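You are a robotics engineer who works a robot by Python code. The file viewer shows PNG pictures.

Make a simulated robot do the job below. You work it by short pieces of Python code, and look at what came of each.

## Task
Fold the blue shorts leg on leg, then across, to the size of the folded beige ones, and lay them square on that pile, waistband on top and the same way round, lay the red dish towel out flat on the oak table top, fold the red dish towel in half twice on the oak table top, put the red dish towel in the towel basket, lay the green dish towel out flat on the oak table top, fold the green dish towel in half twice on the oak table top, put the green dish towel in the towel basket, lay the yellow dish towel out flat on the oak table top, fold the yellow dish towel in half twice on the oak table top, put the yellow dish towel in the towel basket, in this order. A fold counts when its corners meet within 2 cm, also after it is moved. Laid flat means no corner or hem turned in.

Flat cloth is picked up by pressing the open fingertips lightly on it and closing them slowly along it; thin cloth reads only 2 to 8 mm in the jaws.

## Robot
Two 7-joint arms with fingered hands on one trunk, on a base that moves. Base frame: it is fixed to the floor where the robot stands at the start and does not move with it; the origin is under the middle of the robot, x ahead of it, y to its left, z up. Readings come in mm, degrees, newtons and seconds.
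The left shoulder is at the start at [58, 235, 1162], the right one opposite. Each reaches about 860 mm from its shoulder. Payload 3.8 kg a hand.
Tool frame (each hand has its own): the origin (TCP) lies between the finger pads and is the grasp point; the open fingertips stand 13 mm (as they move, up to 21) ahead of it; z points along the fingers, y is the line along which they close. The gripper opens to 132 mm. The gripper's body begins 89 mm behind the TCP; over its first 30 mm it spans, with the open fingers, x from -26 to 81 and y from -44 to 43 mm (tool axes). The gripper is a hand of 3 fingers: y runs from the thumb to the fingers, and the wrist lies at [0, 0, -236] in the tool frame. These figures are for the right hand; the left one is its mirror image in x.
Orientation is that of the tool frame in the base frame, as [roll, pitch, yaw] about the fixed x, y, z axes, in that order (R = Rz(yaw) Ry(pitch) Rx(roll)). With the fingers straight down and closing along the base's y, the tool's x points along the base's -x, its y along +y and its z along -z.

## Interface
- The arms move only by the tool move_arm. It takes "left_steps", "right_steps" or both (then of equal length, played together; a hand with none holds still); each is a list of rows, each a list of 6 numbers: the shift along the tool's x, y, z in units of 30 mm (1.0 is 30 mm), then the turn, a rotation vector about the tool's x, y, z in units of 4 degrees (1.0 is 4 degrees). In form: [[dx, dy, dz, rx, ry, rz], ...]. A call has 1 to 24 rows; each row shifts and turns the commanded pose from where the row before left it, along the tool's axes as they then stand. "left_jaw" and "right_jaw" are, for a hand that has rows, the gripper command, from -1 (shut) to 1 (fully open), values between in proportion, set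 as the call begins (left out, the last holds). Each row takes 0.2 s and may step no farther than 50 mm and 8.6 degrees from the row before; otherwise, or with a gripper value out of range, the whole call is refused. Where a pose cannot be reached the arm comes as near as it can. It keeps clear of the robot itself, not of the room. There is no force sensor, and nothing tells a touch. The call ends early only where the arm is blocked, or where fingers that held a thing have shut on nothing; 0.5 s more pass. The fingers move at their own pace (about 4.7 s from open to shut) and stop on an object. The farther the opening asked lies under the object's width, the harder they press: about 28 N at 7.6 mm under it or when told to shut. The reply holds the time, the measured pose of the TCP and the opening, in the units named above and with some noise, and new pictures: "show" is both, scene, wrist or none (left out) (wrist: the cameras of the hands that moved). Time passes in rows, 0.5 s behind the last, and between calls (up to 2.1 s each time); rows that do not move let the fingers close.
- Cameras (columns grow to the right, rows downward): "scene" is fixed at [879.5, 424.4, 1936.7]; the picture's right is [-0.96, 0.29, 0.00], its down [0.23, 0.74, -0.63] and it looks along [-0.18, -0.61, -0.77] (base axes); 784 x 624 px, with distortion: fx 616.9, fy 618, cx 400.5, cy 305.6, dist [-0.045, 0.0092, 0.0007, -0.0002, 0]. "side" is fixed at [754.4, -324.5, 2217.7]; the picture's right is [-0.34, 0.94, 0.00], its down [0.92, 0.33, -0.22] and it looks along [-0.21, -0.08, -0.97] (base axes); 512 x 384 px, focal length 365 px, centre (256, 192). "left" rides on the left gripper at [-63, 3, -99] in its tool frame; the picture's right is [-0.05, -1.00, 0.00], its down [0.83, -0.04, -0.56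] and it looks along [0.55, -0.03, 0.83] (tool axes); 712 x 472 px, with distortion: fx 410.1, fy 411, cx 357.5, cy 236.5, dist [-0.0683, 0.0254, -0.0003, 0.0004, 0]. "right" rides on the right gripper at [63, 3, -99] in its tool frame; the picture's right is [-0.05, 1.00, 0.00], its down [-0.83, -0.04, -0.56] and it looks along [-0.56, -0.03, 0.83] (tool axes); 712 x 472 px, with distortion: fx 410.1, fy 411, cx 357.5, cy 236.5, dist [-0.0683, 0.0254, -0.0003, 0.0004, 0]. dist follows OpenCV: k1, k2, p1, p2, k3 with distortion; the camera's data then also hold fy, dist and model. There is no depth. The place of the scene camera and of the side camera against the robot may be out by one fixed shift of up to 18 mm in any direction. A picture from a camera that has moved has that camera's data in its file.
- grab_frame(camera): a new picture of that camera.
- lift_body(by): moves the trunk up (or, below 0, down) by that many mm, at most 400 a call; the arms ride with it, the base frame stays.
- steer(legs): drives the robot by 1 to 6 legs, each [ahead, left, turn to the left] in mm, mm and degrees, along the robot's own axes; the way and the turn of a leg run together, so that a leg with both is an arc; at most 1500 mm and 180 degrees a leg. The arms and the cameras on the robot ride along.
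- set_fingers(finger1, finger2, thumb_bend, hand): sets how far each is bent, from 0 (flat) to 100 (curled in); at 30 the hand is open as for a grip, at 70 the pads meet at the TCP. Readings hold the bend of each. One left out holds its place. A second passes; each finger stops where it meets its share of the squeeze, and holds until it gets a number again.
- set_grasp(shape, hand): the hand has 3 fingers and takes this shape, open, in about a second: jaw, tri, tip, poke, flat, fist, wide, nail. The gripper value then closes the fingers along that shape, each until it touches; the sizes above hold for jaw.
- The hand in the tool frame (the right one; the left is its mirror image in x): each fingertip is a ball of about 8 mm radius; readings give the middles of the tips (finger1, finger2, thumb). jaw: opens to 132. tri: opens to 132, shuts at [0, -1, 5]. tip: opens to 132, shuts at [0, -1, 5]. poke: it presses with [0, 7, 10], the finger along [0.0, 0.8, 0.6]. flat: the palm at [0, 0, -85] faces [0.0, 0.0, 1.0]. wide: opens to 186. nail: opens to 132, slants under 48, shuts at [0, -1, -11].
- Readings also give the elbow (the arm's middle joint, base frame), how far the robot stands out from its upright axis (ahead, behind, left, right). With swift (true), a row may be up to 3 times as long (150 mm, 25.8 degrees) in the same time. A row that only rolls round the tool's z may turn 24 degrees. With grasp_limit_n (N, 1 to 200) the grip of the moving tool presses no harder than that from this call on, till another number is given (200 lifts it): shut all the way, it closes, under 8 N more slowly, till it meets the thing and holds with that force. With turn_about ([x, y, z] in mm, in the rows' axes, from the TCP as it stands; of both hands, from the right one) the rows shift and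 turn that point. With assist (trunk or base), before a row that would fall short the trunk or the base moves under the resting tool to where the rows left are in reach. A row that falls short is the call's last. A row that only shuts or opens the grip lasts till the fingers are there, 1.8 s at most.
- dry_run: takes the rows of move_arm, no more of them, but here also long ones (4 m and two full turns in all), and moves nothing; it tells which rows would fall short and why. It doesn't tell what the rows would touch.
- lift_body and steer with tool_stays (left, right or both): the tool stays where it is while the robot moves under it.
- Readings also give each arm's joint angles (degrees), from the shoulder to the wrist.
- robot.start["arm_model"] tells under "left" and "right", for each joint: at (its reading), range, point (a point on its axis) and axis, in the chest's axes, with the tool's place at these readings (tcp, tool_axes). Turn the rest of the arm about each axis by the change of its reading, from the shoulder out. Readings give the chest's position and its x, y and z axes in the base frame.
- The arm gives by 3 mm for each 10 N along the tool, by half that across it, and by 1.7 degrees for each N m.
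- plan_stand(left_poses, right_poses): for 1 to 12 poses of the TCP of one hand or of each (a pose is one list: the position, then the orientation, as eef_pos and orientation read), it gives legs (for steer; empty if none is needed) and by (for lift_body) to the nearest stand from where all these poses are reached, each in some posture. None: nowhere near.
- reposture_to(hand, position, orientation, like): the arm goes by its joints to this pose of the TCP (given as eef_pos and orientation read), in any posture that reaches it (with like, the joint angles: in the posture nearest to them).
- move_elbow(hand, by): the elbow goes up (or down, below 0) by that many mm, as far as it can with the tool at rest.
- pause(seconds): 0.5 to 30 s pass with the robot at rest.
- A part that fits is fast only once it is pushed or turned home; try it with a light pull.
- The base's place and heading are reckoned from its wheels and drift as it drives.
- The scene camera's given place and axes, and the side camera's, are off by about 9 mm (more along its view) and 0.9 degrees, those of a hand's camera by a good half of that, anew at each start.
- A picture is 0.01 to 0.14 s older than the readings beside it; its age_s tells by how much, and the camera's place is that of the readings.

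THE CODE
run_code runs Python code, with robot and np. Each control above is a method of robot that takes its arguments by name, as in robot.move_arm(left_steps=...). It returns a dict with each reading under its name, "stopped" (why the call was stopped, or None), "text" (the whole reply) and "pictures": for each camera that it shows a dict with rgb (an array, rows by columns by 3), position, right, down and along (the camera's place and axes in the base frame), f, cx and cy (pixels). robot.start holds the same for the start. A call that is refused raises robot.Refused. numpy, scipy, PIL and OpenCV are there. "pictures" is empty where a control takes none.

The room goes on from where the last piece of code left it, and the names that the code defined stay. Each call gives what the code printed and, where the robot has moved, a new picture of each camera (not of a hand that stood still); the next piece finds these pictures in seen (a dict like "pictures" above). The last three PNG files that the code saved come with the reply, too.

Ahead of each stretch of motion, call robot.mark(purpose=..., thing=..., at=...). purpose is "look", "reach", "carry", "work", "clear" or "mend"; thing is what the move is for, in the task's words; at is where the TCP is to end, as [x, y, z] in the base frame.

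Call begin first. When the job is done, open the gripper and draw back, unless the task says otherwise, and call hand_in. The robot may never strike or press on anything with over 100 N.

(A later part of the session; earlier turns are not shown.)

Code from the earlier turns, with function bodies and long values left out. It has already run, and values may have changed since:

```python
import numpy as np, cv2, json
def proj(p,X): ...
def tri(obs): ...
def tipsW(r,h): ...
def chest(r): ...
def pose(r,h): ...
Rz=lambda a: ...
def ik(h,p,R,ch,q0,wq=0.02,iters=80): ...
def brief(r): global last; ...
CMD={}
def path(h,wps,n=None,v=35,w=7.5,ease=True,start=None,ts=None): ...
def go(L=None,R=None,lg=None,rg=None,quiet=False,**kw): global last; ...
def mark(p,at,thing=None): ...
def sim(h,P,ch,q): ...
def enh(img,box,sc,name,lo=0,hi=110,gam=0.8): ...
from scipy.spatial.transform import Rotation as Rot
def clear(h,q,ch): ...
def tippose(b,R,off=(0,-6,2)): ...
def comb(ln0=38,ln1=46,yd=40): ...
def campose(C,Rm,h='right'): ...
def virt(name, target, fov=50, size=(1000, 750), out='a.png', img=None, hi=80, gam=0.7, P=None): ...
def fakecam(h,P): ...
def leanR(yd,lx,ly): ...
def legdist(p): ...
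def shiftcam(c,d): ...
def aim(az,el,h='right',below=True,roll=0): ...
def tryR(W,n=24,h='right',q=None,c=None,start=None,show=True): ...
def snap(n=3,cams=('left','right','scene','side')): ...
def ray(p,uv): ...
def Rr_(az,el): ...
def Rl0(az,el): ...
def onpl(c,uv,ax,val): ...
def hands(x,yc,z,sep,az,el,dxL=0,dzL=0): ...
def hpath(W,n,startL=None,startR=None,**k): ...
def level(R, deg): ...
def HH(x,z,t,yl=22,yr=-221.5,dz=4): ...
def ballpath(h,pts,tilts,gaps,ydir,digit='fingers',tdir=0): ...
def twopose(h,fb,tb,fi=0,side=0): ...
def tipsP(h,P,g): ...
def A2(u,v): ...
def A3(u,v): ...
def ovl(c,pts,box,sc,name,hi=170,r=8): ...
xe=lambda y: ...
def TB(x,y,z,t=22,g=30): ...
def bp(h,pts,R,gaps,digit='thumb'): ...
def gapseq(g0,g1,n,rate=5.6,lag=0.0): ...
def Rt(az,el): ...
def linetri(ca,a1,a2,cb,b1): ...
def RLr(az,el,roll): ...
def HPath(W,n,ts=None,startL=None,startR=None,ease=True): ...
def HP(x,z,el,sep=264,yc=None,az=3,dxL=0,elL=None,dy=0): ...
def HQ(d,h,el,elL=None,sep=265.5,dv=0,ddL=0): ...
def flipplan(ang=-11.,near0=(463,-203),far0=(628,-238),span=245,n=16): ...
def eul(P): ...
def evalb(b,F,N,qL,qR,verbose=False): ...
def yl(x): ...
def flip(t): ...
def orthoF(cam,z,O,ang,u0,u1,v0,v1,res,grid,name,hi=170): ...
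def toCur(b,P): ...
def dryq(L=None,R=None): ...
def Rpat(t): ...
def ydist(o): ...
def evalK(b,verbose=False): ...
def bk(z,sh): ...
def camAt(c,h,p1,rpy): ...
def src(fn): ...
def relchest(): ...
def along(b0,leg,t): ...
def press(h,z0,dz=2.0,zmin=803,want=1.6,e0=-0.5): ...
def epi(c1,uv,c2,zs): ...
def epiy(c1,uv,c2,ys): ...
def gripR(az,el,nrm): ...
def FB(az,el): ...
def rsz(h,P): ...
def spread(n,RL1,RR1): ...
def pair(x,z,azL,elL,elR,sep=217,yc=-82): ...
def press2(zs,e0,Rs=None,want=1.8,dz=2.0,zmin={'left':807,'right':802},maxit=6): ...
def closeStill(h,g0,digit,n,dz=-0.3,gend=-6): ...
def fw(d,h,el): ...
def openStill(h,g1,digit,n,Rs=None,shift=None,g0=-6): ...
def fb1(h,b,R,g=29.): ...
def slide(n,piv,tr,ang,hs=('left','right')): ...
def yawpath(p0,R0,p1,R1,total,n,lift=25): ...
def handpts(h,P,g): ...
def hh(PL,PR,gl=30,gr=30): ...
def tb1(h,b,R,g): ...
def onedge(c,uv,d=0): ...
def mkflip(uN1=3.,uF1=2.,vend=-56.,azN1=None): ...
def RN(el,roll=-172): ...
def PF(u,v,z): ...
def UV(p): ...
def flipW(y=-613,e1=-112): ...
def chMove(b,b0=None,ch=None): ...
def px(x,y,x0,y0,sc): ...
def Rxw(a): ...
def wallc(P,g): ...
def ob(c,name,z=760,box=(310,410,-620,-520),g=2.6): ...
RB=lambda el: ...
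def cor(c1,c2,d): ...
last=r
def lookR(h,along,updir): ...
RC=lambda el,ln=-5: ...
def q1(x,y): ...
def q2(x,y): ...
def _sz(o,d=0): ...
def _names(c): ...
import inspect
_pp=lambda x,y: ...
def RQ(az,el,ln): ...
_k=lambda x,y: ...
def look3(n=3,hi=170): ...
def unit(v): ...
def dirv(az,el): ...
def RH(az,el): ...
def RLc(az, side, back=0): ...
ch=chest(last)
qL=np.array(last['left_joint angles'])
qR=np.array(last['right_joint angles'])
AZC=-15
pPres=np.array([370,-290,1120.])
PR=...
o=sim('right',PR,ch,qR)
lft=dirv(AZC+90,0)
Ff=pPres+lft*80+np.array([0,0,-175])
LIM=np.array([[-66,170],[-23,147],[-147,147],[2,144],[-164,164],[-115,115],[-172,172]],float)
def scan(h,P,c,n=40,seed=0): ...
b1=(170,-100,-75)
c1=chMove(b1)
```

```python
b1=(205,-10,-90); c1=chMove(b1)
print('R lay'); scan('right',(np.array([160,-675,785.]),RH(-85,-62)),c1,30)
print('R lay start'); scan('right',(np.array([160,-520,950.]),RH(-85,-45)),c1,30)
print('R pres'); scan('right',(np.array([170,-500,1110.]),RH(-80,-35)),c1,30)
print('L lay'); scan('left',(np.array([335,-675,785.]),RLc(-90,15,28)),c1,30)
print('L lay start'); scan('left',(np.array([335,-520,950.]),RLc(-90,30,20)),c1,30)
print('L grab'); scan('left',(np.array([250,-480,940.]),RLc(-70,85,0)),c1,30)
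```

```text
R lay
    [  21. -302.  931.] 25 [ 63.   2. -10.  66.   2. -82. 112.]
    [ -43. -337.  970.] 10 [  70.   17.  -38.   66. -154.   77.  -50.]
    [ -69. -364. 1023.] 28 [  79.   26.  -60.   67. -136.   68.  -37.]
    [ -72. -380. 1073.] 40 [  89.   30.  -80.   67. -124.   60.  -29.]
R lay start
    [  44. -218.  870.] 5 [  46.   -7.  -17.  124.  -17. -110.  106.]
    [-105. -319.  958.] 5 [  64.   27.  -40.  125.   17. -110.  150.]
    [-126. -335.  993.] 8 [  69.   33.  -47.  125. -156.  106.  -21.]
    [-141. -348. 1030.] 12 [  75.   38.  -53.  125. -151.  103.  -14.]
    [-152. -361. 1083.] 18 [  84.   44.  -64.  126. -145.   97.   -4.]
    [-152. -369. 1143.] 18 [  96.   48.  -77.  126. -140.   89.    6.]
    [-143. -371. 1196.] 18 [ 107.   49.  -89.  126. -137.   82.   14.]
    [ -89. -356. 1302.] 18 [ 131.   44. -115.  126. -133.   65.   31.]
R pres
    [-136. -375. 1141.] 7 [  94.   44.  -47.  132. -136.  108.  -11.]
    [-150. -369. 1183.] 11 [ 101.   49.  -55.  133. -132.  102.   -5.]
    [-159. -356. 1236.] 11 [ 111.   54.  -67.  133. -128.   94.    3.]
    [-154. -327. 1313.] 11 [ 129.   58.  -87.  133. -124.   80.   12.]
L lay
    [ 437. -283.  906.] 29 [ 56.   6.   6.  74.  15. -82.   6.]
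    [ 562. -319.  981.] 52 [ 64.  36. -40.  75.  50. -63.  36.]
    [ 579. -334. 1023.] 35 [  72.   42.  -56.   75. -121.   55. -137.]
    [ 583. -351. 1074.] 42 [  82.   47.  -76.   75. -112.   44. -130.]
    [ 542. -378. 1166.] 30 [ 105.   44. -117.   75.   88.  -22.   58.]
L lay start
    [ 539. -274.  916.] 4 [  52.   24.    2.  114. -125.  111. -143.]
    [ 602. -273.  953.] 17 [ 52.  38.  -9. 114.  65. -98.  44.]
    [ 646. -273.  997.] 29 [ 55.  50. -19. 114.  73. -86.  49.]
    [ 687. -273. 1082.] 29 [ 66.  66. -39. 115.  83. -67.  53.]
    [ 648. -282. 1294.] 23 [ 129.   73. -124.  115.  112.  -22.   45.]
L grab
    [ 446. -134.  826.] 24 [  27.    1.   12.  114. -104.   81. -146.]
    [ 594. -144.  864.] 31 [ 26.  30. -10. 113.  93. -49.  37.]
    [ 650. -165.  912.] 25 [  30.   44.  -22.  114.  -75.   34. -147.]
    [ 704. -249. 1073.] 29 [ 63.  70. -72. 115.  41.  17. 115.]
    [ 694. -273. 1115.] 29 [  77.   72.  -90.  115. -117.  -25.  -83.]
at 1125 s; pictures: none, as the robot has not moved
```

```python
b0=np.array(last['robot x, y, heading'])
def rel(a,l,z,b=None):
    b=np.array(last['robot x, y, heading']) if b is None else b
    return np.array([b[0],b[1],0])+dirv(b[2],0)*a+dirv(b[2]+90,0)*l+np.array([0,0,z])
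pPres=rel(500,-35,1105); print(pPres)
for endR in (RH(-19,-15),RH(-19,-25),RH(0,-25)):
    PR=path('right',[(np.array([335,-595,985.]),RQ(-20,-78,-6)),(np.array([335,-560,1075.]),RQ(-40,-68,-10)),(np.array([385,-440,1115.]),RH(15,-45)),(pPres,endR)],n=24)
    print(rsz('right',PR))
    o=sim('right',PR,ch,qR)
    for i in range(1,24,4): x=o[i+2]; print(i+2,round(x[0],1),np.round(x[1]),np.round(x[2]),np.round(x[4]),round(ydist(x)),clear('right',x[1],ch))
scan('right',(pPres,RH(-19,-18)),ch,40)
pL=rel(465,190,960); print(pL)
scan('left',(pL,RLc(-14,85)),ch,50)
```

```text
[ 482.7 -250.8 1105. ]
([17, 32, 30, 29, 32, 30, 21, 13, 13, 13, 13, 14, 14, 15, 16, 18, 19, 23, 27, 30, 33, 35, 37, 19], [1.9, 3.9, 3.9, 5.1, 6.6, 6.6, 6.6, 6.1, 6.6, 6.6, 6.6, 6.6, 6.6, 6.6, 6.6, 6.6, 5.8, 6.5, 6.5, 6.5, 6.5, 6.5, 6.5, 3.3])
3 0.1 [115.  92. -98. 100.  94. -70.  25.] [ -11. -520. 1257.] [ 335. -593.  998.] 52 (105, 184, 180)
7 0.0 [124.  96. -93. 114.  88. -77.  57.] [ -35. -511. 1276.] [ 336. -550. 1082.] 95 (150, 191, 253)
11 0.1 [124. 100. -90. 112. 104. -68.  67.] [ -56. -509. 1273.] [ 351. -506. 1105.] 139 (151, 193, 231)
15 0.2 [121. 103. -90. 116. 115. -50.  80.] [ -72. -508. 1266.] [ 380. -450. 1115.] 158 (150, 193, 235)
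19 0.1 [119.  95. -89. 140.  53. -45. 158.] [ -26. -515. 1269.] [ 424. -361. 1113.] 175 (147, 189, 372)
23 0.1 [  88.   45.  -58.  140.   12. -104.  171.] [ 202. -462. 1105.] [ 483. -251. 1105.] 180 (199, 253, 548)
([17, 32, 30, 29, 32, 30, 21, 13, 13, 13, 13, 14, 14, 15, 16, 18, 19, 23, 27, 30, 33, 35, 37, 19], [1.9, 3.9, 3.9, 5.1, 6.6, 6.6, 6.6, 6.1, 6.6, 6.6, 6.6, 6.6, 6.6, 6.6, 6.6, 6.6, 5.5, 5.7, 5.7, 5.7, 5.7, 5.7, 5.7, 2.9])
3 0.1 [115.  92. -98. 100.  94. -70.  25.] [ -11. -520. 1257.] [ 335. -593.  998.] 52 (105, 184, 180)
7 0.0 [124.  96. -93. 114.  88. -77.  57.] [ -35. -511. 1276.] [ 336. -550. 1082.] 95 (150, 191, 253)
11 0.1 [124. 100. -90. 112. 104. -68.  67.] [ -56. -509. 1273.] [ 351. -506. 1105.] 139 (151, 193, 231)
15 0.2 [121. 103. -90. 116. 115. -50.  80.] [ -72. -508. 1266.] [ 380. -450. 1115.] 158 (150, 193, 235)
19 0.2 [122.  93. -90. 137.  64. -47. 151.] [ -19. -513. 1277.] [ 424. -361. 1113.] 175 (149, 191, 372)
23 0.1 [  92.   46.  -54.  137.   29. -105.  172.] [ 207. -461. 1131.] [ 483. -251. 1105.] 181 (192, 254, 544)
([17, 32, 30, 29, 32, 30, 21, 13, 13, 13, 13, 14, 14, 15, 16, 18, 19, 23, 27, 30, 33, 35, 37, 19], [1.9, 3.9, 3.9, 5.1, 6.6, 6.6, 6.6, 6.1, 6.6, 6.6, 6.6, 6.6, 6.6, 6.6, 6.6, 6.6, 5.1, 3.6, 3.6, 3.6, 3.6, 3.6, 3.6, 1.8])
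3 0.1 [115.  92. -98. 100.  94. -70.  25.] [ -11. -520. 1257.] [ 335. -593.  998.] 52 (105, 184, 180)
7 0.0 [124.  96. -93. 114.  88. -77.  57.] [ -35. -511. 1276.] [ 336. -550. 1082.] 95 (150, 191, 253)
11 0.1 [124. 100. -90. 112. 104. -68.  67.] [ -56. -509. 1273.] [ 351. -506. 1105.] 139 (151, 193, 231)
15 0.2 [121. 103. -90. 116. 115. -50.  80.] [ -72. -508. 1266.] [ 380. -450. 1115.] 158 (150, 193, 235)
19 0.1 [121.  97. -91. 133.  76. -36. 132.] [ -37. -513. 1272.] [ 424. -361. 1113.] 178 (153, 190, 338)
23 0.2 [102.  68. -69. 139.  37. -67. 172.] [ 118. -509. 1213.] [ 483. -251. 1105.] 133 (131, 202, 474)
    [ 189. -163.  891.] 5 [ 49. -18. -16. 137. -27. -97.  90.]
    [ 206. -332.  931.] 6 [  62.   13.  -28.  138.   -9. -108.  124.]
    [ 207. -433. 1036.] 5 [  77.   35.  -44.  139.    9. -108.  155.]
    [ 204. -457. 1095.] 4 [  86.   43.  -54.  139.   16. -106.  168.]
    [ 199. -468. 1173.] 5 [ 100.   50.  -68.  139. -157.  101.    3.]
    [ 179. -383. 1375.] 5 [ 146.   48. -117.  139.   32.  -79. -138.]
[560.8 -36.9 960. ]
    [352. 215. 845.] 15 [  33.   12.   32.  104.  -87.  100. -148.]
    [387. 370. 912.] 41 [ 23.  44.   4. 103. 121. -65.  22.]
    [ 448.  426. 1055.] 5 [ 32.  76. -32. 104. -12.  44. 167.]
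    [ 467.  420. 1102.] 20 [ 45.  83. -51. 105.   6.  44. 152.]
    [ 486.  400. 1150.] 36 [ 67.  88. -81. 105.  24.  47. 136.]
    [ 508.  359. 1203.] 23 [ 100.   85. -124.  105.   42.   54.  121.]
at 1125 s; pictures: none, as the robot has not moved
```

```python
def show(h,P,c,q,every=3,yd=True):
    o=sim(h,P,c,q)
    for i in list(range(every-1,len(o)-1,every))+[len(o)-1]:
        x=o[i]; print(h[0],i,round(x[0],1),np.round(x[1]),'el',np.round(x[2]),'tcp',np.round(x[4]),round(ydist(x)),clear(h,x[1],c))
    return o
b1=(205,-10,-90); c1=chMove(b1)
pPres=rel(545,-50,1110); print(pPres)
PR=path('right',[(np.array([335,-595,985.]),RQ(-20,-78,-6)),(np.array([340,-560,1075.]),RQ(-40,-68,-10)),(np.array([405,-450,1115.]),RH(20,-50)),(pPres,RH(5,-38))],n=22)
print(rsz('right',PR))
o=show('right',PR,ch,qR,4); q1=o[-1][1]
pP1=rel(545,-50,1110,b1); print(pP1)
PR2=path('right',[(np.array([170,-520,1020.]),RH(-60,-38)),(np.array([172,-530,940.]),RH(-62,-45)),(np.array([174,-580,865.]),RH(-66,-55)),(np.array([175,-675,785.]),RH(-70,-62))],n=16,start=(pP1,RH(-56,-38)))
o=show('right',PR2,c1,q1,4)
pL=rel(470,160,945); print(pL)
scan('left',(pL,RLc(-4,85)),ch,40)
```

```text
[ 514.9 -285.7 1110. ]
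([17, 33, 31, 30, 33, 30, 20, 14, 14, 15, 15, 16, 17, 18, 20, 22, 26, 30, 33, 36, 38, 19], [2.0, 4.0, 4.0, 5.5, 6.9, 6.9, 6.2, 6.9, 6.9, 6.9, 6.9, 6.9, 6.9, 6.9, 6.9, 3.9, 3.1, 3.1, 3.1, 3.1, 3.1, 1.6])
r 3 0.1 [115.  92. -97. 101.  94. -70.  26.] el [ -12. -520. 1258.] tcp [ 335. -592. 1001.] 53 (108, 185, 182)
r 7 0.0 [124.  95. -93. 112.  89. -77.  57.] el [ -28. -512. 1278.] tcp [ 344. -548. 1084.] 97 (150, 192, 251)
r 11 0.0 [123.  96. -90. 106. 109. -69.  65.] el [ -34. -511. 1276.] tcp [ 371. -501. 1108.] 144 (147, 192, 223)
r 15 0.1 [120.  96. -89. 111. 117. -51.  80.] el [ -32. -514. 1271.] tcp [ 413. -437. 1115.] 154 (144, 190, 239)
r 19 0.1 [125.  82. -93. 122.  82. -41. 131.] el [  46. -505. 1291.] tcp [ 483. -333. 1113.] 162 (154, 203, 368)
r 21 0.1 [126.  72. -92. 122.  67. -45. 152.] el [ 100. -489. 1296.] tcp [ 515. -286. 1110.] 173 (173, 221, 426)
[ 155. -555. 1110.]
r 3 0.1 [110.  66. -86. 132.  44. -58. 171.] el [-215. -324. 1234.] tcp [ 170. -520. 1026.] 125 (280, 369, 355)
r 7 0.1 [103.  56. -91. 122.  42. -58. 171.] el [-184. -353. 1187.] tcp [ 172. -536.  924.] 118 (262, 342, 324)
r 11 0.1 [ 109.   44. -106.   97.   57.  -43.  165.] el [-114. -381. 1190.] tcp [ 174. -602.  842.] 100 (208, 318, 235)
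r 15 0.1 [ 105.   30. -110.   66.   82.  -36.  141.] el [ -50. -393. 1145.] tcp [ 175. -675.  785.] 54 (180, 309, 147)
[550.7 -65.6 945. ]
    [304. 203. 828.] 25 [  27.    5.   29.  113.  -96.   90. -147.]
    [355. 365. 888.] 32 [ 18.  39.   3. 112. 108. -53.  29.]
    [ 437.  429. 1036.] 8 [ 28.  73. -31. 113. -12.  26. 164.]
    [ 467.  418. 1098.] 30 [ 45.  83. -56. 114.  24.  27. 132.]
    [ 491.  394. 1147.] 30 [  70.   87.  -88.  114. -133.  -34.  -67.]
at 1125 s; pictures: none, as the robot has not moved
```

```python
def eul(R): return np.degrees(Rot.from_matrix(R).as_euler('xyz')).tolist()
pL=rel(465,185,975); RL_=RLc(-4,85)
mark('mend',pL)
r=robot.reposture_to(hand='left',position=pL.tolist(),orientation=eul(RL_),like=[45,83,-56,114,24,27,132]); last=r; brief(r)
CMD['left']=(pL.copy(),RL_.copy())
print(np.round(pose(last,'left')[0],1))
```

```text
t 1128.9 stopped None base [61.9, 21.5, -28.9] chest [76.1, 16.1, 1146.8] trunk [-441.0, 40.0]
  left [558.5, -41.2, 974.4] [178.3, 85.0, 84.3] gap 14.4 q [ 44.  89. -54. 115.  25.  31. 136.] el [ 457.  433. 1129.]
  right [355.6, -599.8, 892.1] [173.4, 4.7, 80.2] gap 0.0 q [ 104.   80. -100.   86.   99.  -64.    7.] el [  52. -525. 1220.]
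[558.5 -41.2 974.4]
at 1129 s; pictures: scene, left, side
```

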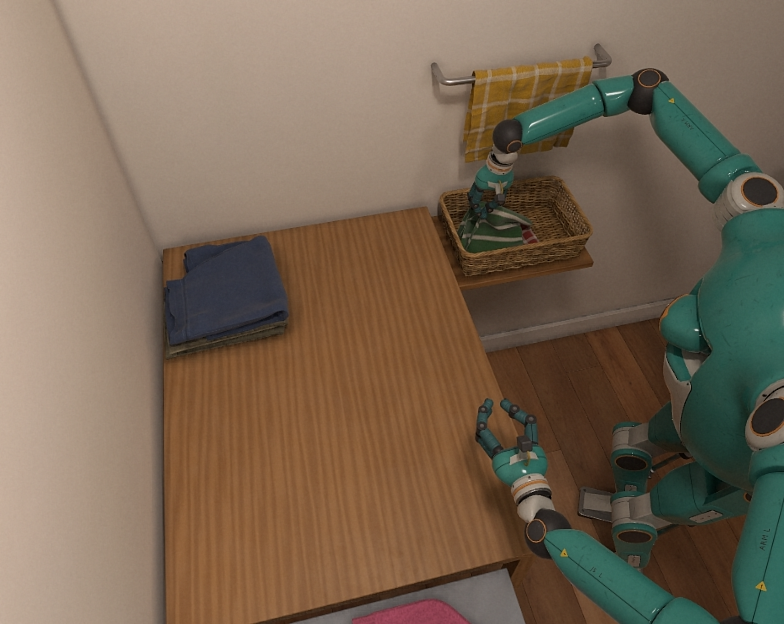

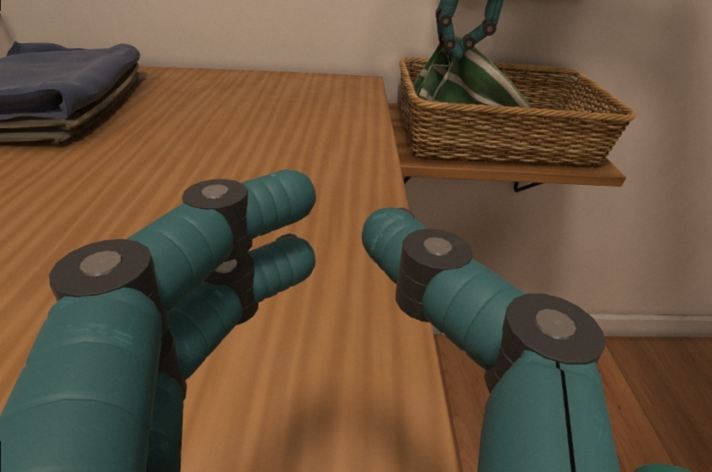

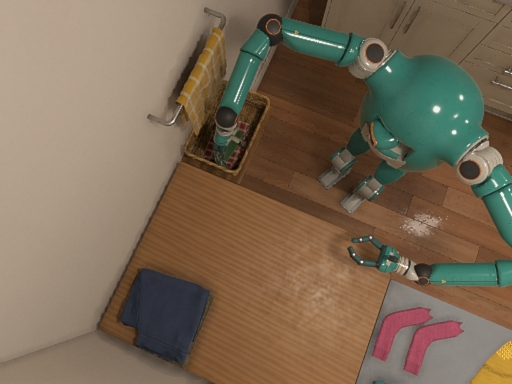

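```python
ch=chest(last); qR=np.array(last['right_joint angles'])
PR=path('right',[(np.array([335,-595,985.]),RQ(-20,-78,-6)),(np.array([335,-570,1085.]),RQ(-40,-68,-10)),(np.array([395,-470,1125.]),RH(20,-50)),(pPres,RH(5,-38))],n=24)
print(rsz('right',PR))
mark('mend',pPres)
r=go(L=[CMD['left']]*24,R=PR,lg=48)
print(np.round(tipsW(last,'right'),1))
S=snap(3)
enh(S['left']['rgb'],(0,0,712,472),1.6,'a.png',hi=200)
enh(S['right']['rgb'],(0,0,712,472),1.6,'b.png',hi=200)
u=proj(S['scene'],pPres+np.array([0,0,-120])).ravel()
enh(S['scene']['rgb'],(int(u[0])-80,int(u[1])-80,int(u[0])+80,int(u[1])+80),6,'c.png',hi=220)
```

```text
([16, 31, 30, 29, 34, 32, 23, 12, 12, 12, 13, 14, 15, 16, 17, 18, 20, 24, 27, 30, 33, 35, 37, 19], [1.9, 3.8, 3.8, 4.7, 6.5, 6.5, 6.5, 5.2, 6.5, 6.5, 6.5, 6.5, 6.5, 6.5, 6.5, 6.5, 3.1, 2.6, 2.6, 2.6, 2.6, 2.6, 2.6, 1.3])
t 1134.2 stopped None base [61.9, 21.5, -28.9] chest [76.4, 15.9, 1145.3] trunk [-441.0, 40.0]
  left [558.0, -41.3, 974.7] [177.5, 85.0, 83.4] gap 48.4 q [ 44.  90. -53. 116.  25.  31. 136.] el [ 458.  434. 1129.]
  right [513.7, -285.8, 1110.4] [-179.5, -52.3, 4.4] gap 0.0 q [126.  72. -92. 123.  67. -45. 153.] el [  98. -489. 1297.]
  err left [-0.4 -0.  -0.3] [-0.  -0.2 -0.1] gap 48.4 tipz [986.1 963.2 974.7]
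  err right [-1.2 -0.1  0.4] [ 0.3 -0.3 -0.2] gap 0.0 tipz [1117.4 1097.5 1108.1]
[[ 523.6 -282.  1117.4]
 [ 512.2 -293.3 1097.5]
 [ 517.5 -284.3 1108.1]]
at 1136 s; pictures: scene, right, left, side, a.png, b.png, c.png
```

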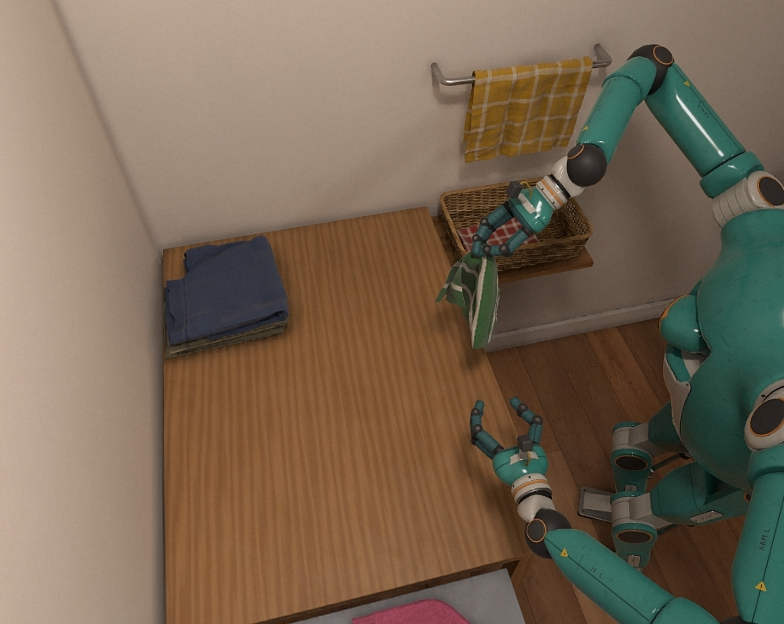

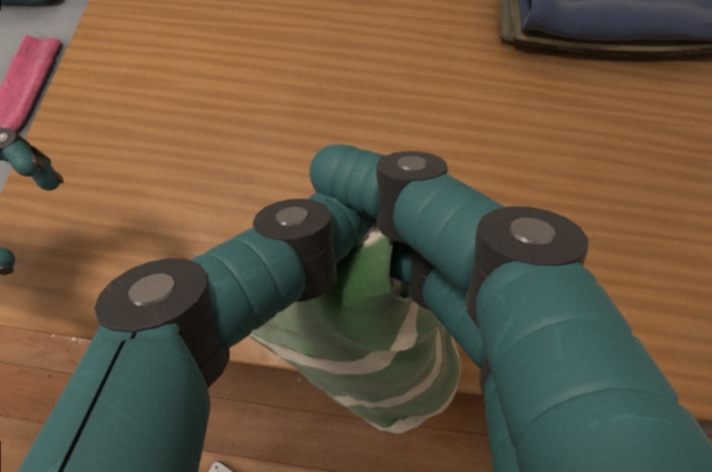

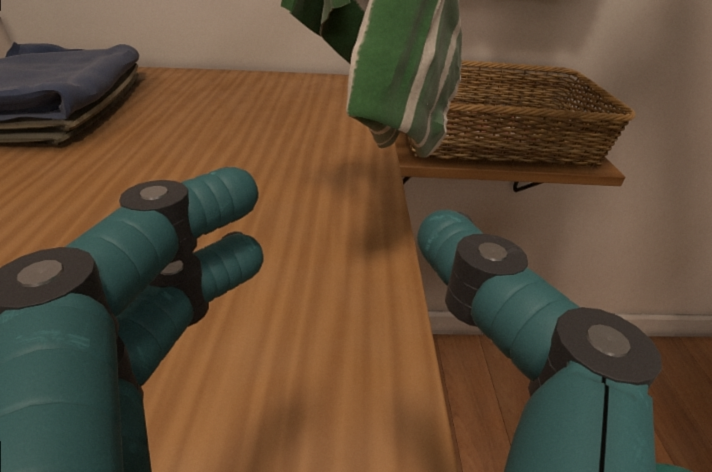

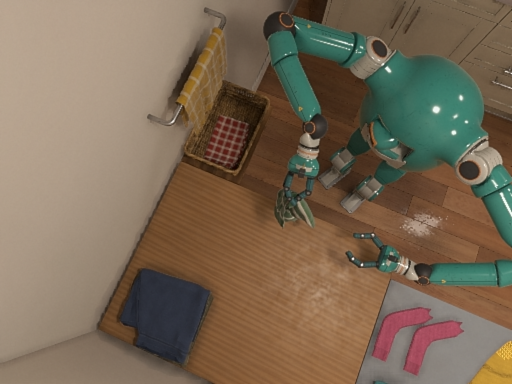

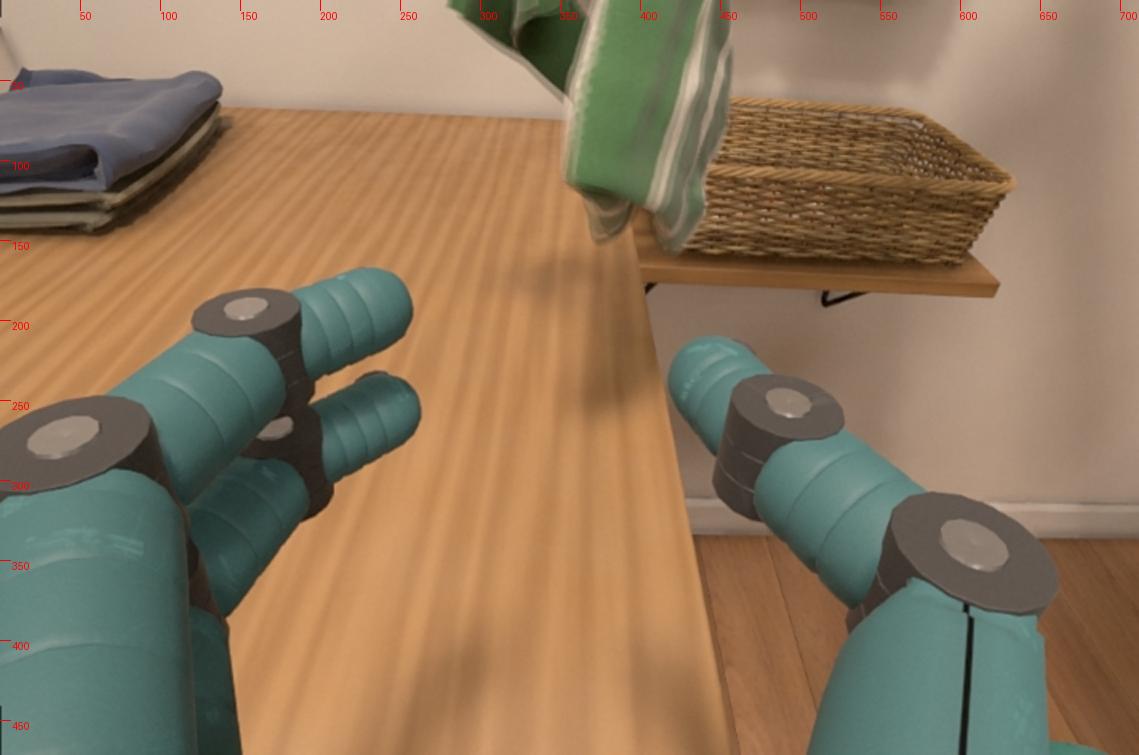

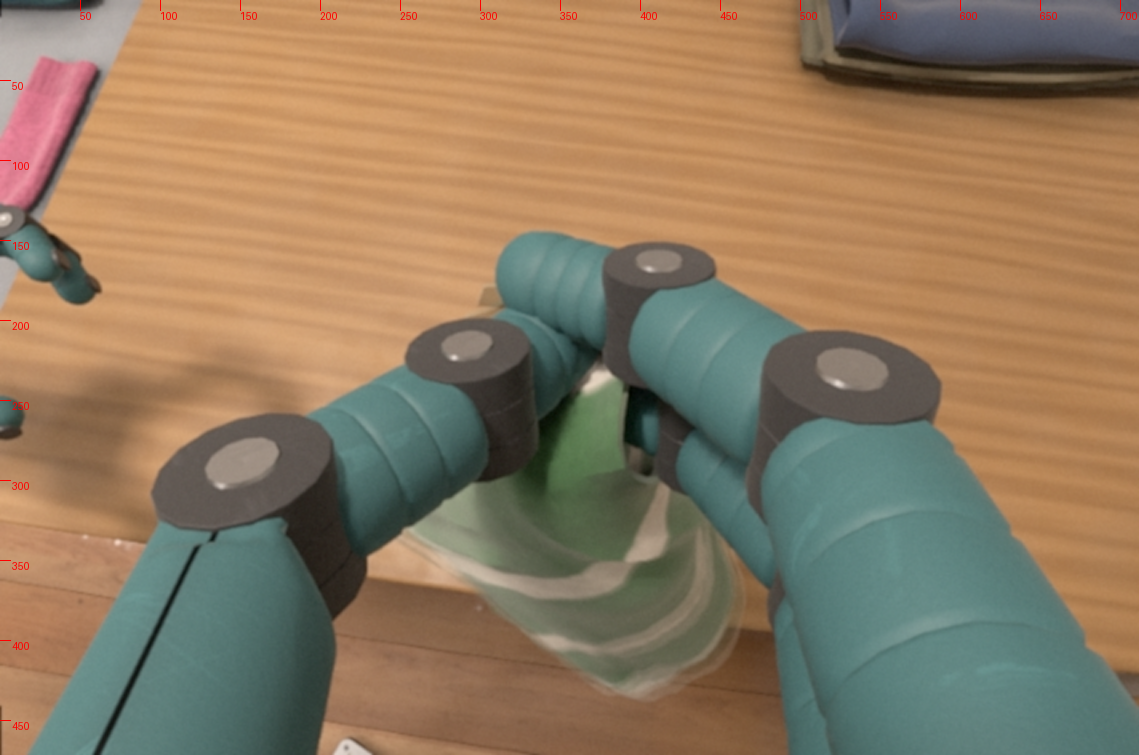

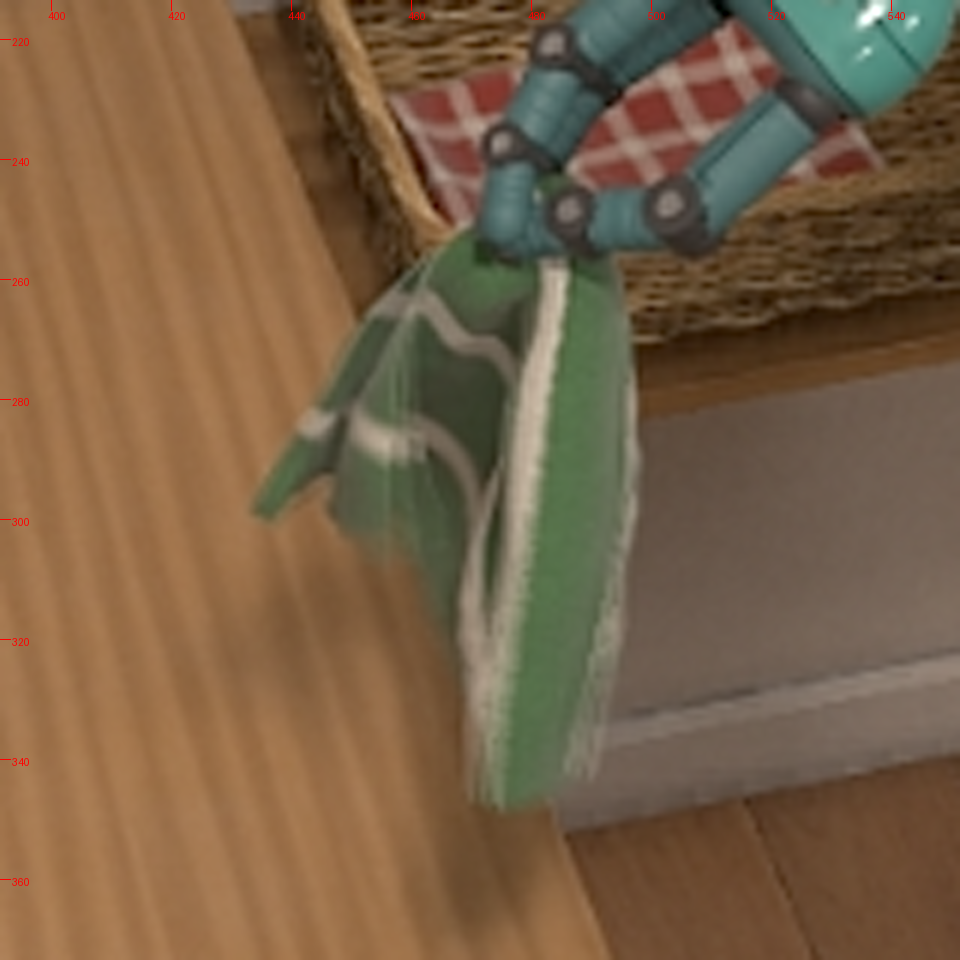

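```python
S=snap(3)
enh(S['left']['rgb'],(240,0,520,200),4,'a.png',hi=200)
u=proj(S['side'],pPres+np.array([0,0,-120])).ravel(); print(u)
enh(S['side']['rgb'],(260,170,340,250),11,'b.png',hi=220)
enh(S['scene']['rgb'],(410,220,530,370),7,'c.png',hi=220)
```

```text
[289.7 207.6]
at 1138 s; pictures: a.png, b.png, c.png
```

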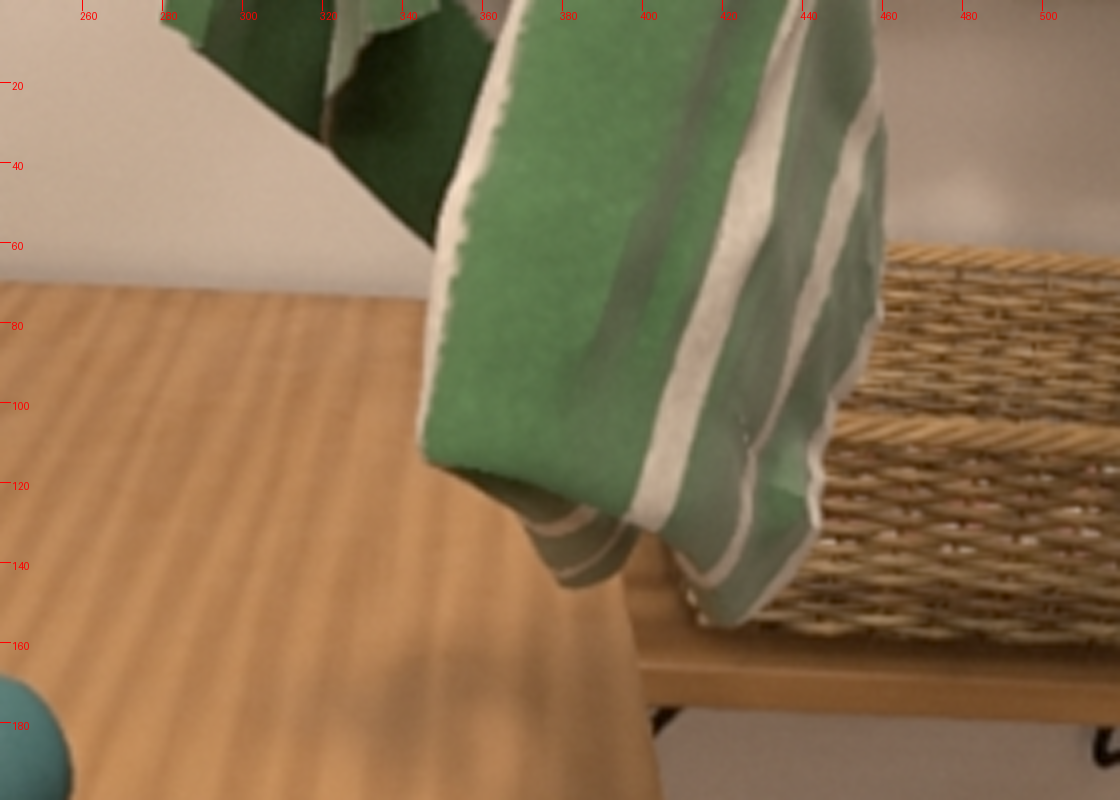

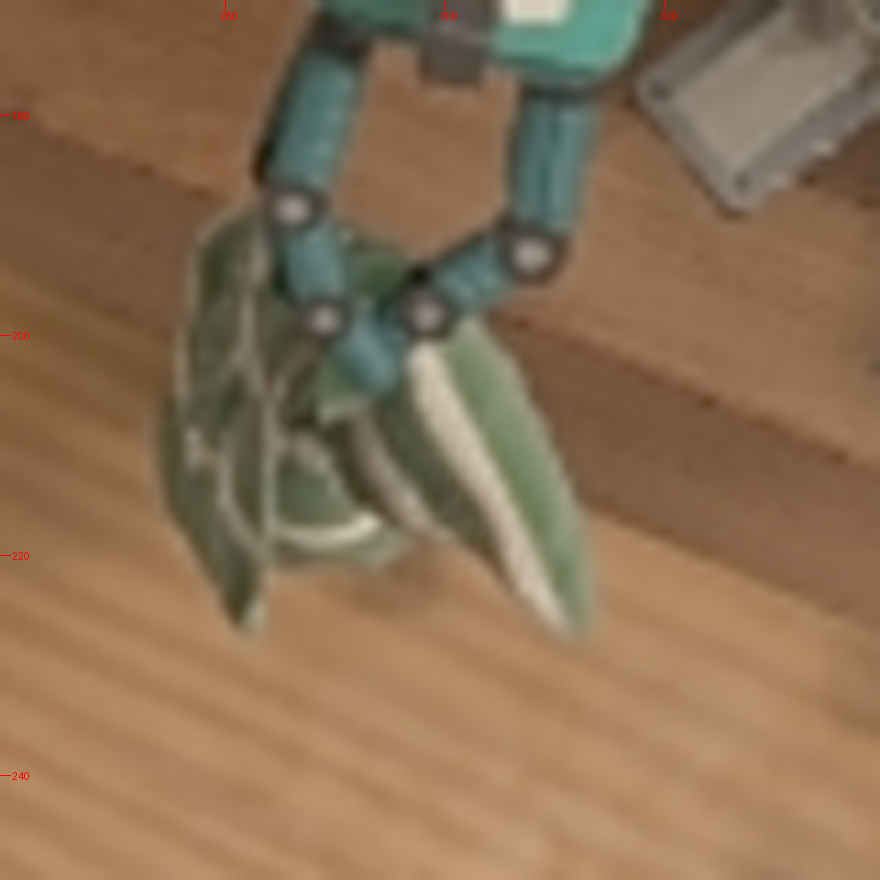

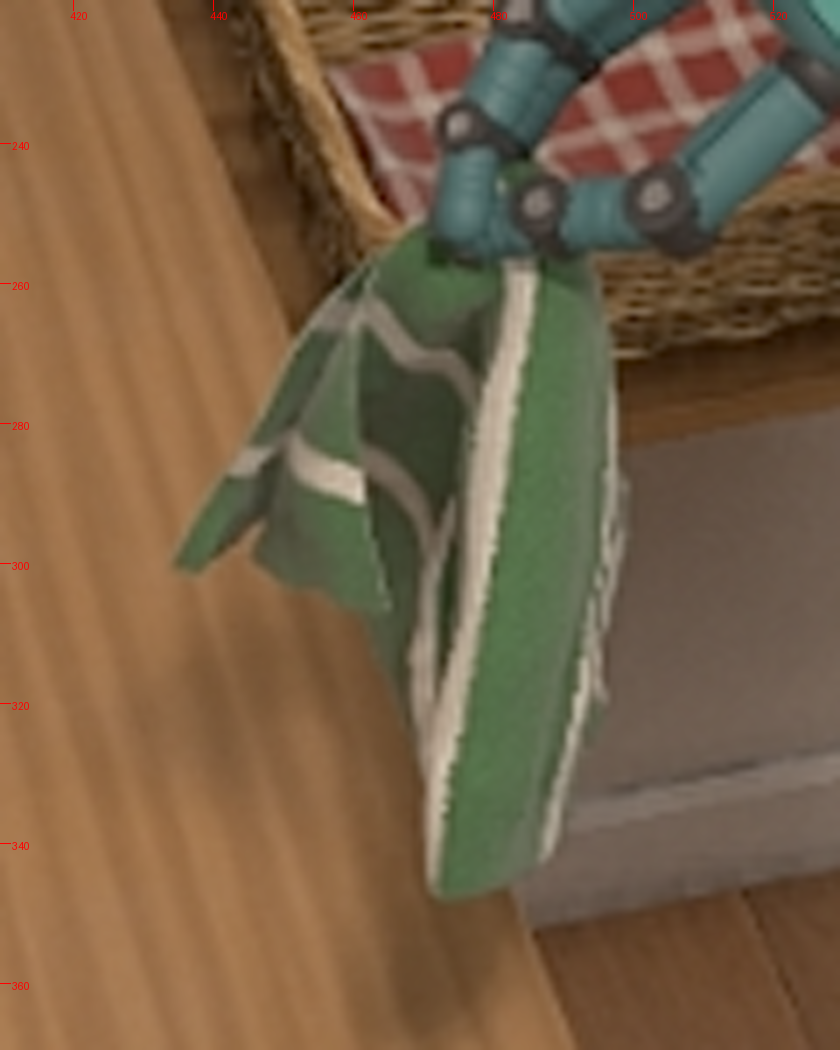

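```python
o3=[(S['left'],(345,113)),(S['scene'],(471.5,347.3)),(S['side'],(311,227.8))]
for oo in (o3,o3[:2],[o3[0],o3[2]]): print(tri(oo))
print('stripe2 end',tri([(S['left'],(401.5,130)),(S['scene'],(487,342))]))
print('fold edge up',tri([(S['left'],(356,40)),(S['scene'],(475,315))]), tri([(S['left'],(356,40)),(S['scene'],(473,325))]))
print('corner',tri([(S['side'],(282,227)),(S['scene'],(435,301))]))
print('A corner',tri([(S['left'],(322,25)),(S['scene'],(465,306))]),tri([(S['side'],(296,219)),(S['scene'],(465,306))]))
for h in ('left','right'):
    X=tipsW(last,h); print(h,[np.round(proj(S['scene'],x).ravel(),1).tolist() for x in X],[np.round(proj(S['side'],x).ravel(),1).tolist() for x in X])
```

```text
(array([ 548.3, -191.8,  952.5]), [1.1631819214193675, 1.4915504128565547, 1.1507507081108153])
(array([ 548.5, -189. ,  954.5]), [0.5915108464111478, 0.5915108464107366])
(array([ 548.4, -192.8,  953.1]), [0.6868076339342962, 0.6868076339341447])
stripe2 end (array([ 509.3, -202.5,  938.3]), [0.4045171146674075, 0.40451711466728973])
fold edge up (array([ 534.1, -234.9,  988.7]), [6.0968012659015285, 6.096801265901636]) (array([ 541.2, -212.8,  991.6]), [0.28700889473853025, 0.28700889473850394])
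corner (array([ 588.9, -289.2,  990.9]), [2.515657917879579, 2.5156579178798193])
A corner (array([ 552.2, -254. ,  995.5]), [10.70381727436928, 10.703817274369339]) (array([ 544.9, -253.5, 1001.7]), [1.719322045622789, 1.7193220456228862])
left [[479.9, 405.6], [478.8, 412.5], [515.0, 402.9]] [[350.0, 252.9], [348.5, 253.3], [356.6, 235.4]]
right [[475.3, 251.7], [477.8, 253.7], [477.5, 253.7]] [[293.8, 203.2], [290.9, 199.8], [293.4, 201.7]]
at 1138 s; pictures: none, as the robot has not moved
```

```python
ch=chest(last); qR=np.array(last['right_joint angles']); qL=np.array(last['left_joint angles'])
pR2=np.array([555,-270,1115.])
PR=path('right',[(pR2,RH(47,-38))],n=10)
Fexp=pR2+Rz(42)@np.array([34,95,0.])+np.array([0,0,-157]); print(Fexp)
RL_=RLc(-12,88)
PL=path('left',[(Fexp-RL_[:,2]*60+np.array([0,0,8]),RL_)],n=10)
o=show('right',PR,ch,qR,5); o=show('left',PL,ch,qL,5)
mark('mend',PL[-1][0])
r=go(L=PL,R=PR)
r=robot.pause(seconds=1.0); last=r
S=snap(3)
enh(S['left']['rgb'],(150,0,570,330),2.6,'a.png',hi=200)
enh(S['side']['rgb'],(260,170,360,270),9,'b.png',hi=220)
enh(S['scene']['rgb'],(400,240,550,420),5.5,'c.png',hi=220)
```

```text
[ 516.7 -176.7  958. ]
r 4 0.2 [122.  72. -91. 110. 101. -32. 102.] el [ 102. -495. 1281.] tcp [ 535. -278. 1112.] 162 (162, 215, 371)
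r 9 0.2 [109.  64. -75.  91. 129. -48.  56.] el [ 143. -494. 1233.] tcp [ 555. -270. 1115.] 150 (151, 219, 327)
l 4 0.1 [ 50.  83. -57. 114.  20.  29. 139.] el [ 476.  409. 1105.] tcp [544. -80. 972.] 588 (846, 1139, 895)
l 9 0.2 [ 56.  76. -61. 111.  17.  29. 141.] el [ 494.  379. 1083.] tcp [ 529. -118.  968.] 547 (809, 1110, 854)
t 1140.8 stopped None base [61.9, 21.6, -28.9] chest [76.5, 16.0, 1145.3] trunk [-441.0, 40.0]
  left [529.3, -119.0, 967.8] [-176.8, 87.8, 81.2] gap 48.4 q [ 56.  76. -61. 111.  17.  29. 142.] el [ 495.  378. 1084.]
  right [553.6, -269.8, 1115.4] [-179.8, -52.6, 46.8] gap 0.0 q [108.  64. -74.  91. 128. -48.  57.] el [ 142. -496. 1228.]
  err left [ 0.1 -1.  -0.3] [0.2 0.1 0. ] gap 48.4 tipz [979.3 956.3 968.1]
  err right [-1.4  0.2  0.4] [ 0.5 -0.3 -0. ] gap 0.0 tipz [1122.5 1101.3 1113.1]
at 1143 s; pictures: scene, right, left, side, a.png, b.png, c.png
```

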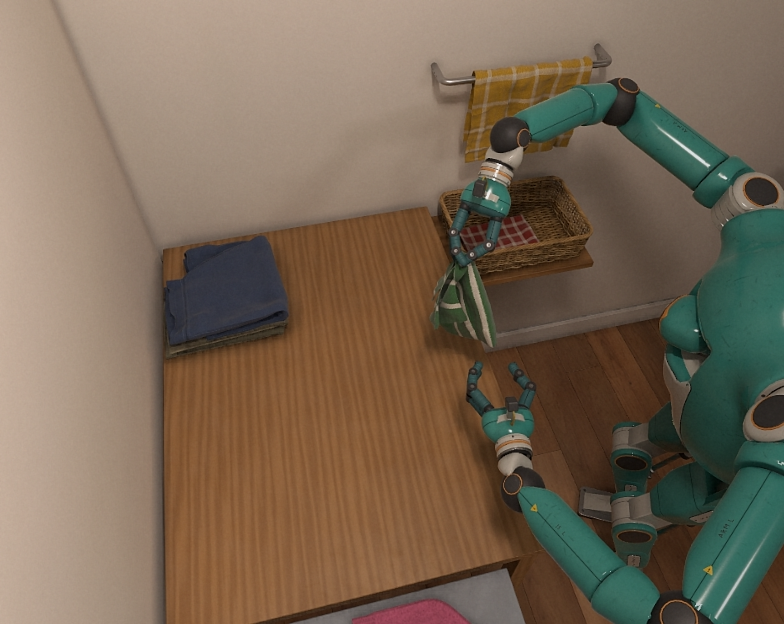

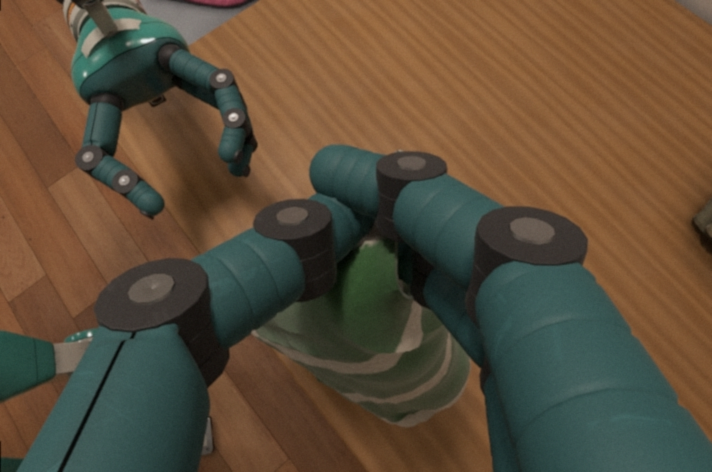

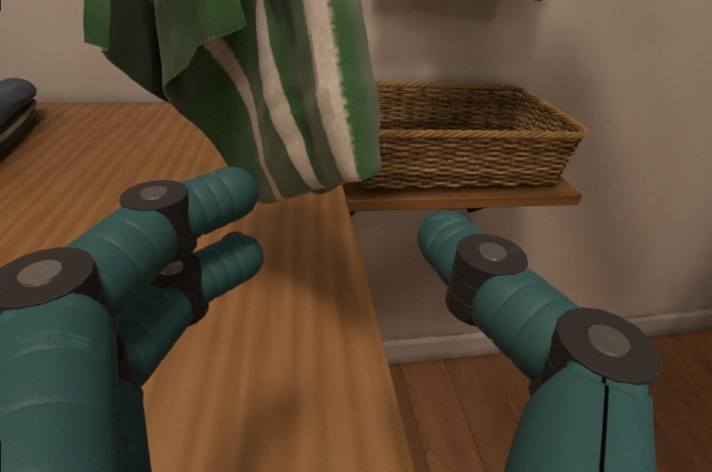

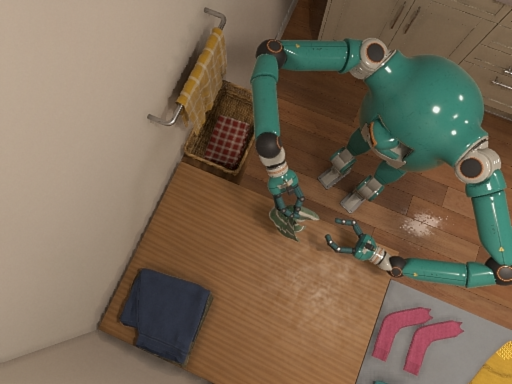

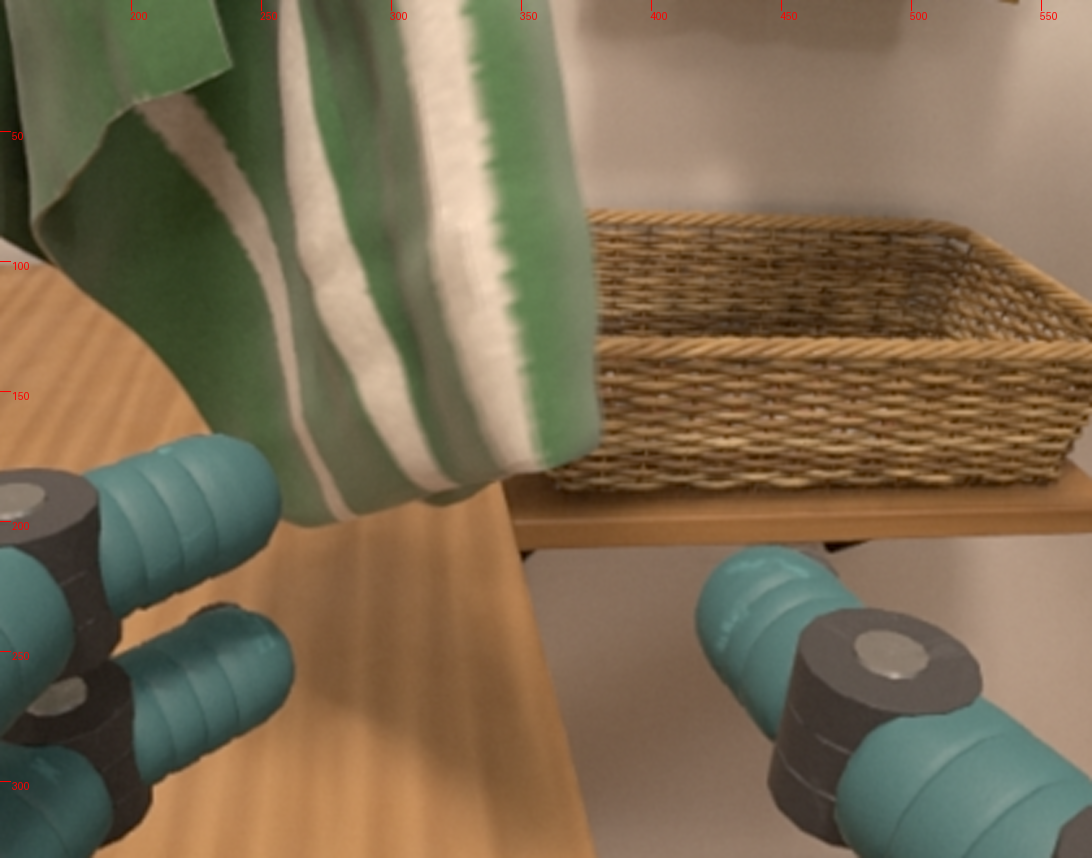

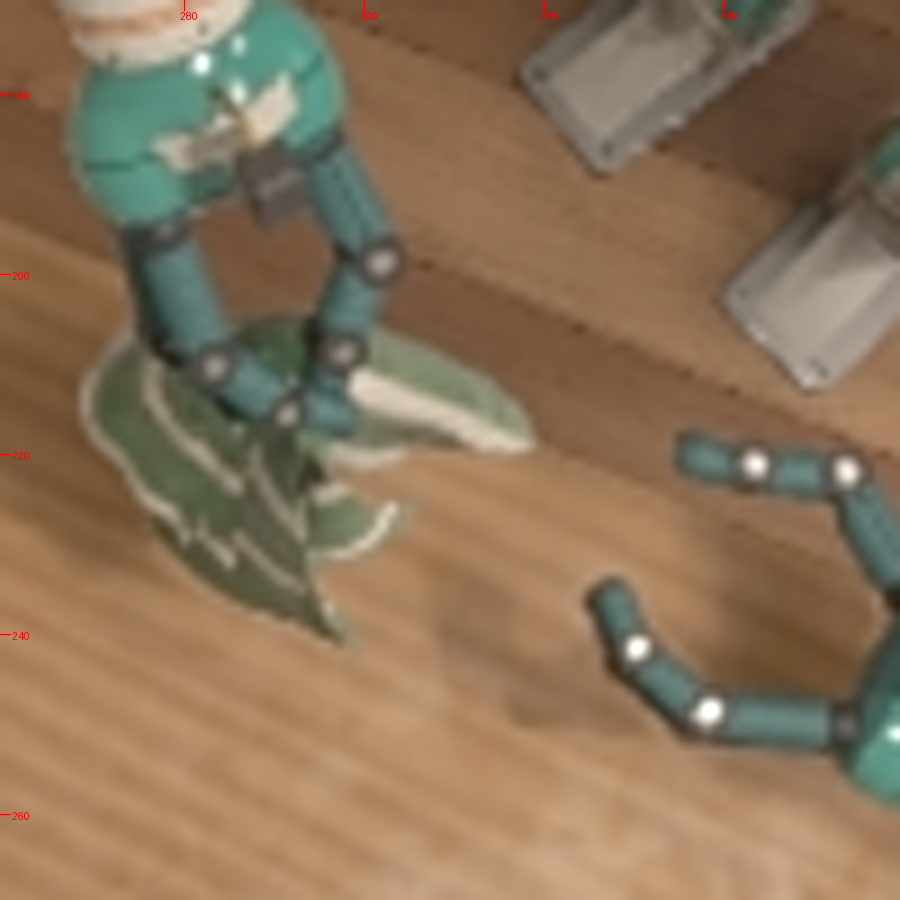

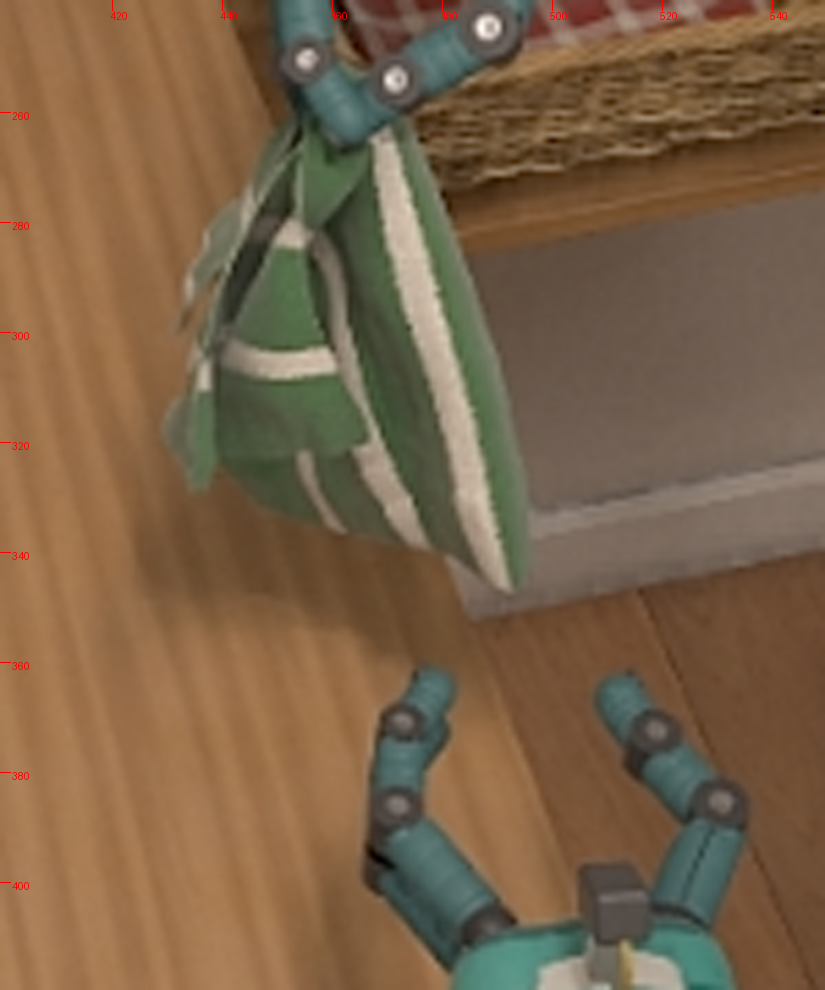

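```python
o3=[(S['left'],(352,181)),(S['scene'],(492.7,347.3)),(S['side'],(319,219))]
for oo in (o3,o3[:2],[o3[0],o3[2]]): print(tri(oo))
Ff=tri(o3)[0]
e1=unit(pR2+np.array([-8,10,-10])-Ff); print(e1)
n_=Rz(42)@np.array([0.405,-0.816,-0.413]); e2=Rz(42)@np.array([-0.9,-0.27,-0.35]); print(n_,e2)
G=Ff+20*e1+18*e2; print(G, proj(S['left'],G), proj(S['scene'],G), proj(S['side'],G))
```

```text
(array([ 511.3, -176.5,  956.2]), [0.9069914957353461, 0.7581164157546859, 0.2400898697158594])
(array([ 511.7, -175.7,  956.9]), [0.7846910424670902, 0.7846910424672526])
(array([ 511.7, -176.7,  956.2]), [0.5391815269648086, 0.5391815269646978])
[ 0.2 -0.5  0.9]
[ 0.8 -0.3 -0.4] [-0.5 -0.8 -0.3]
[ 506.6 -200.5  967. ] [354.8 135.3] [490.6 333.7] [313.3 215. ]
at 1143 s; pictures: none, as the robot has not moved
```

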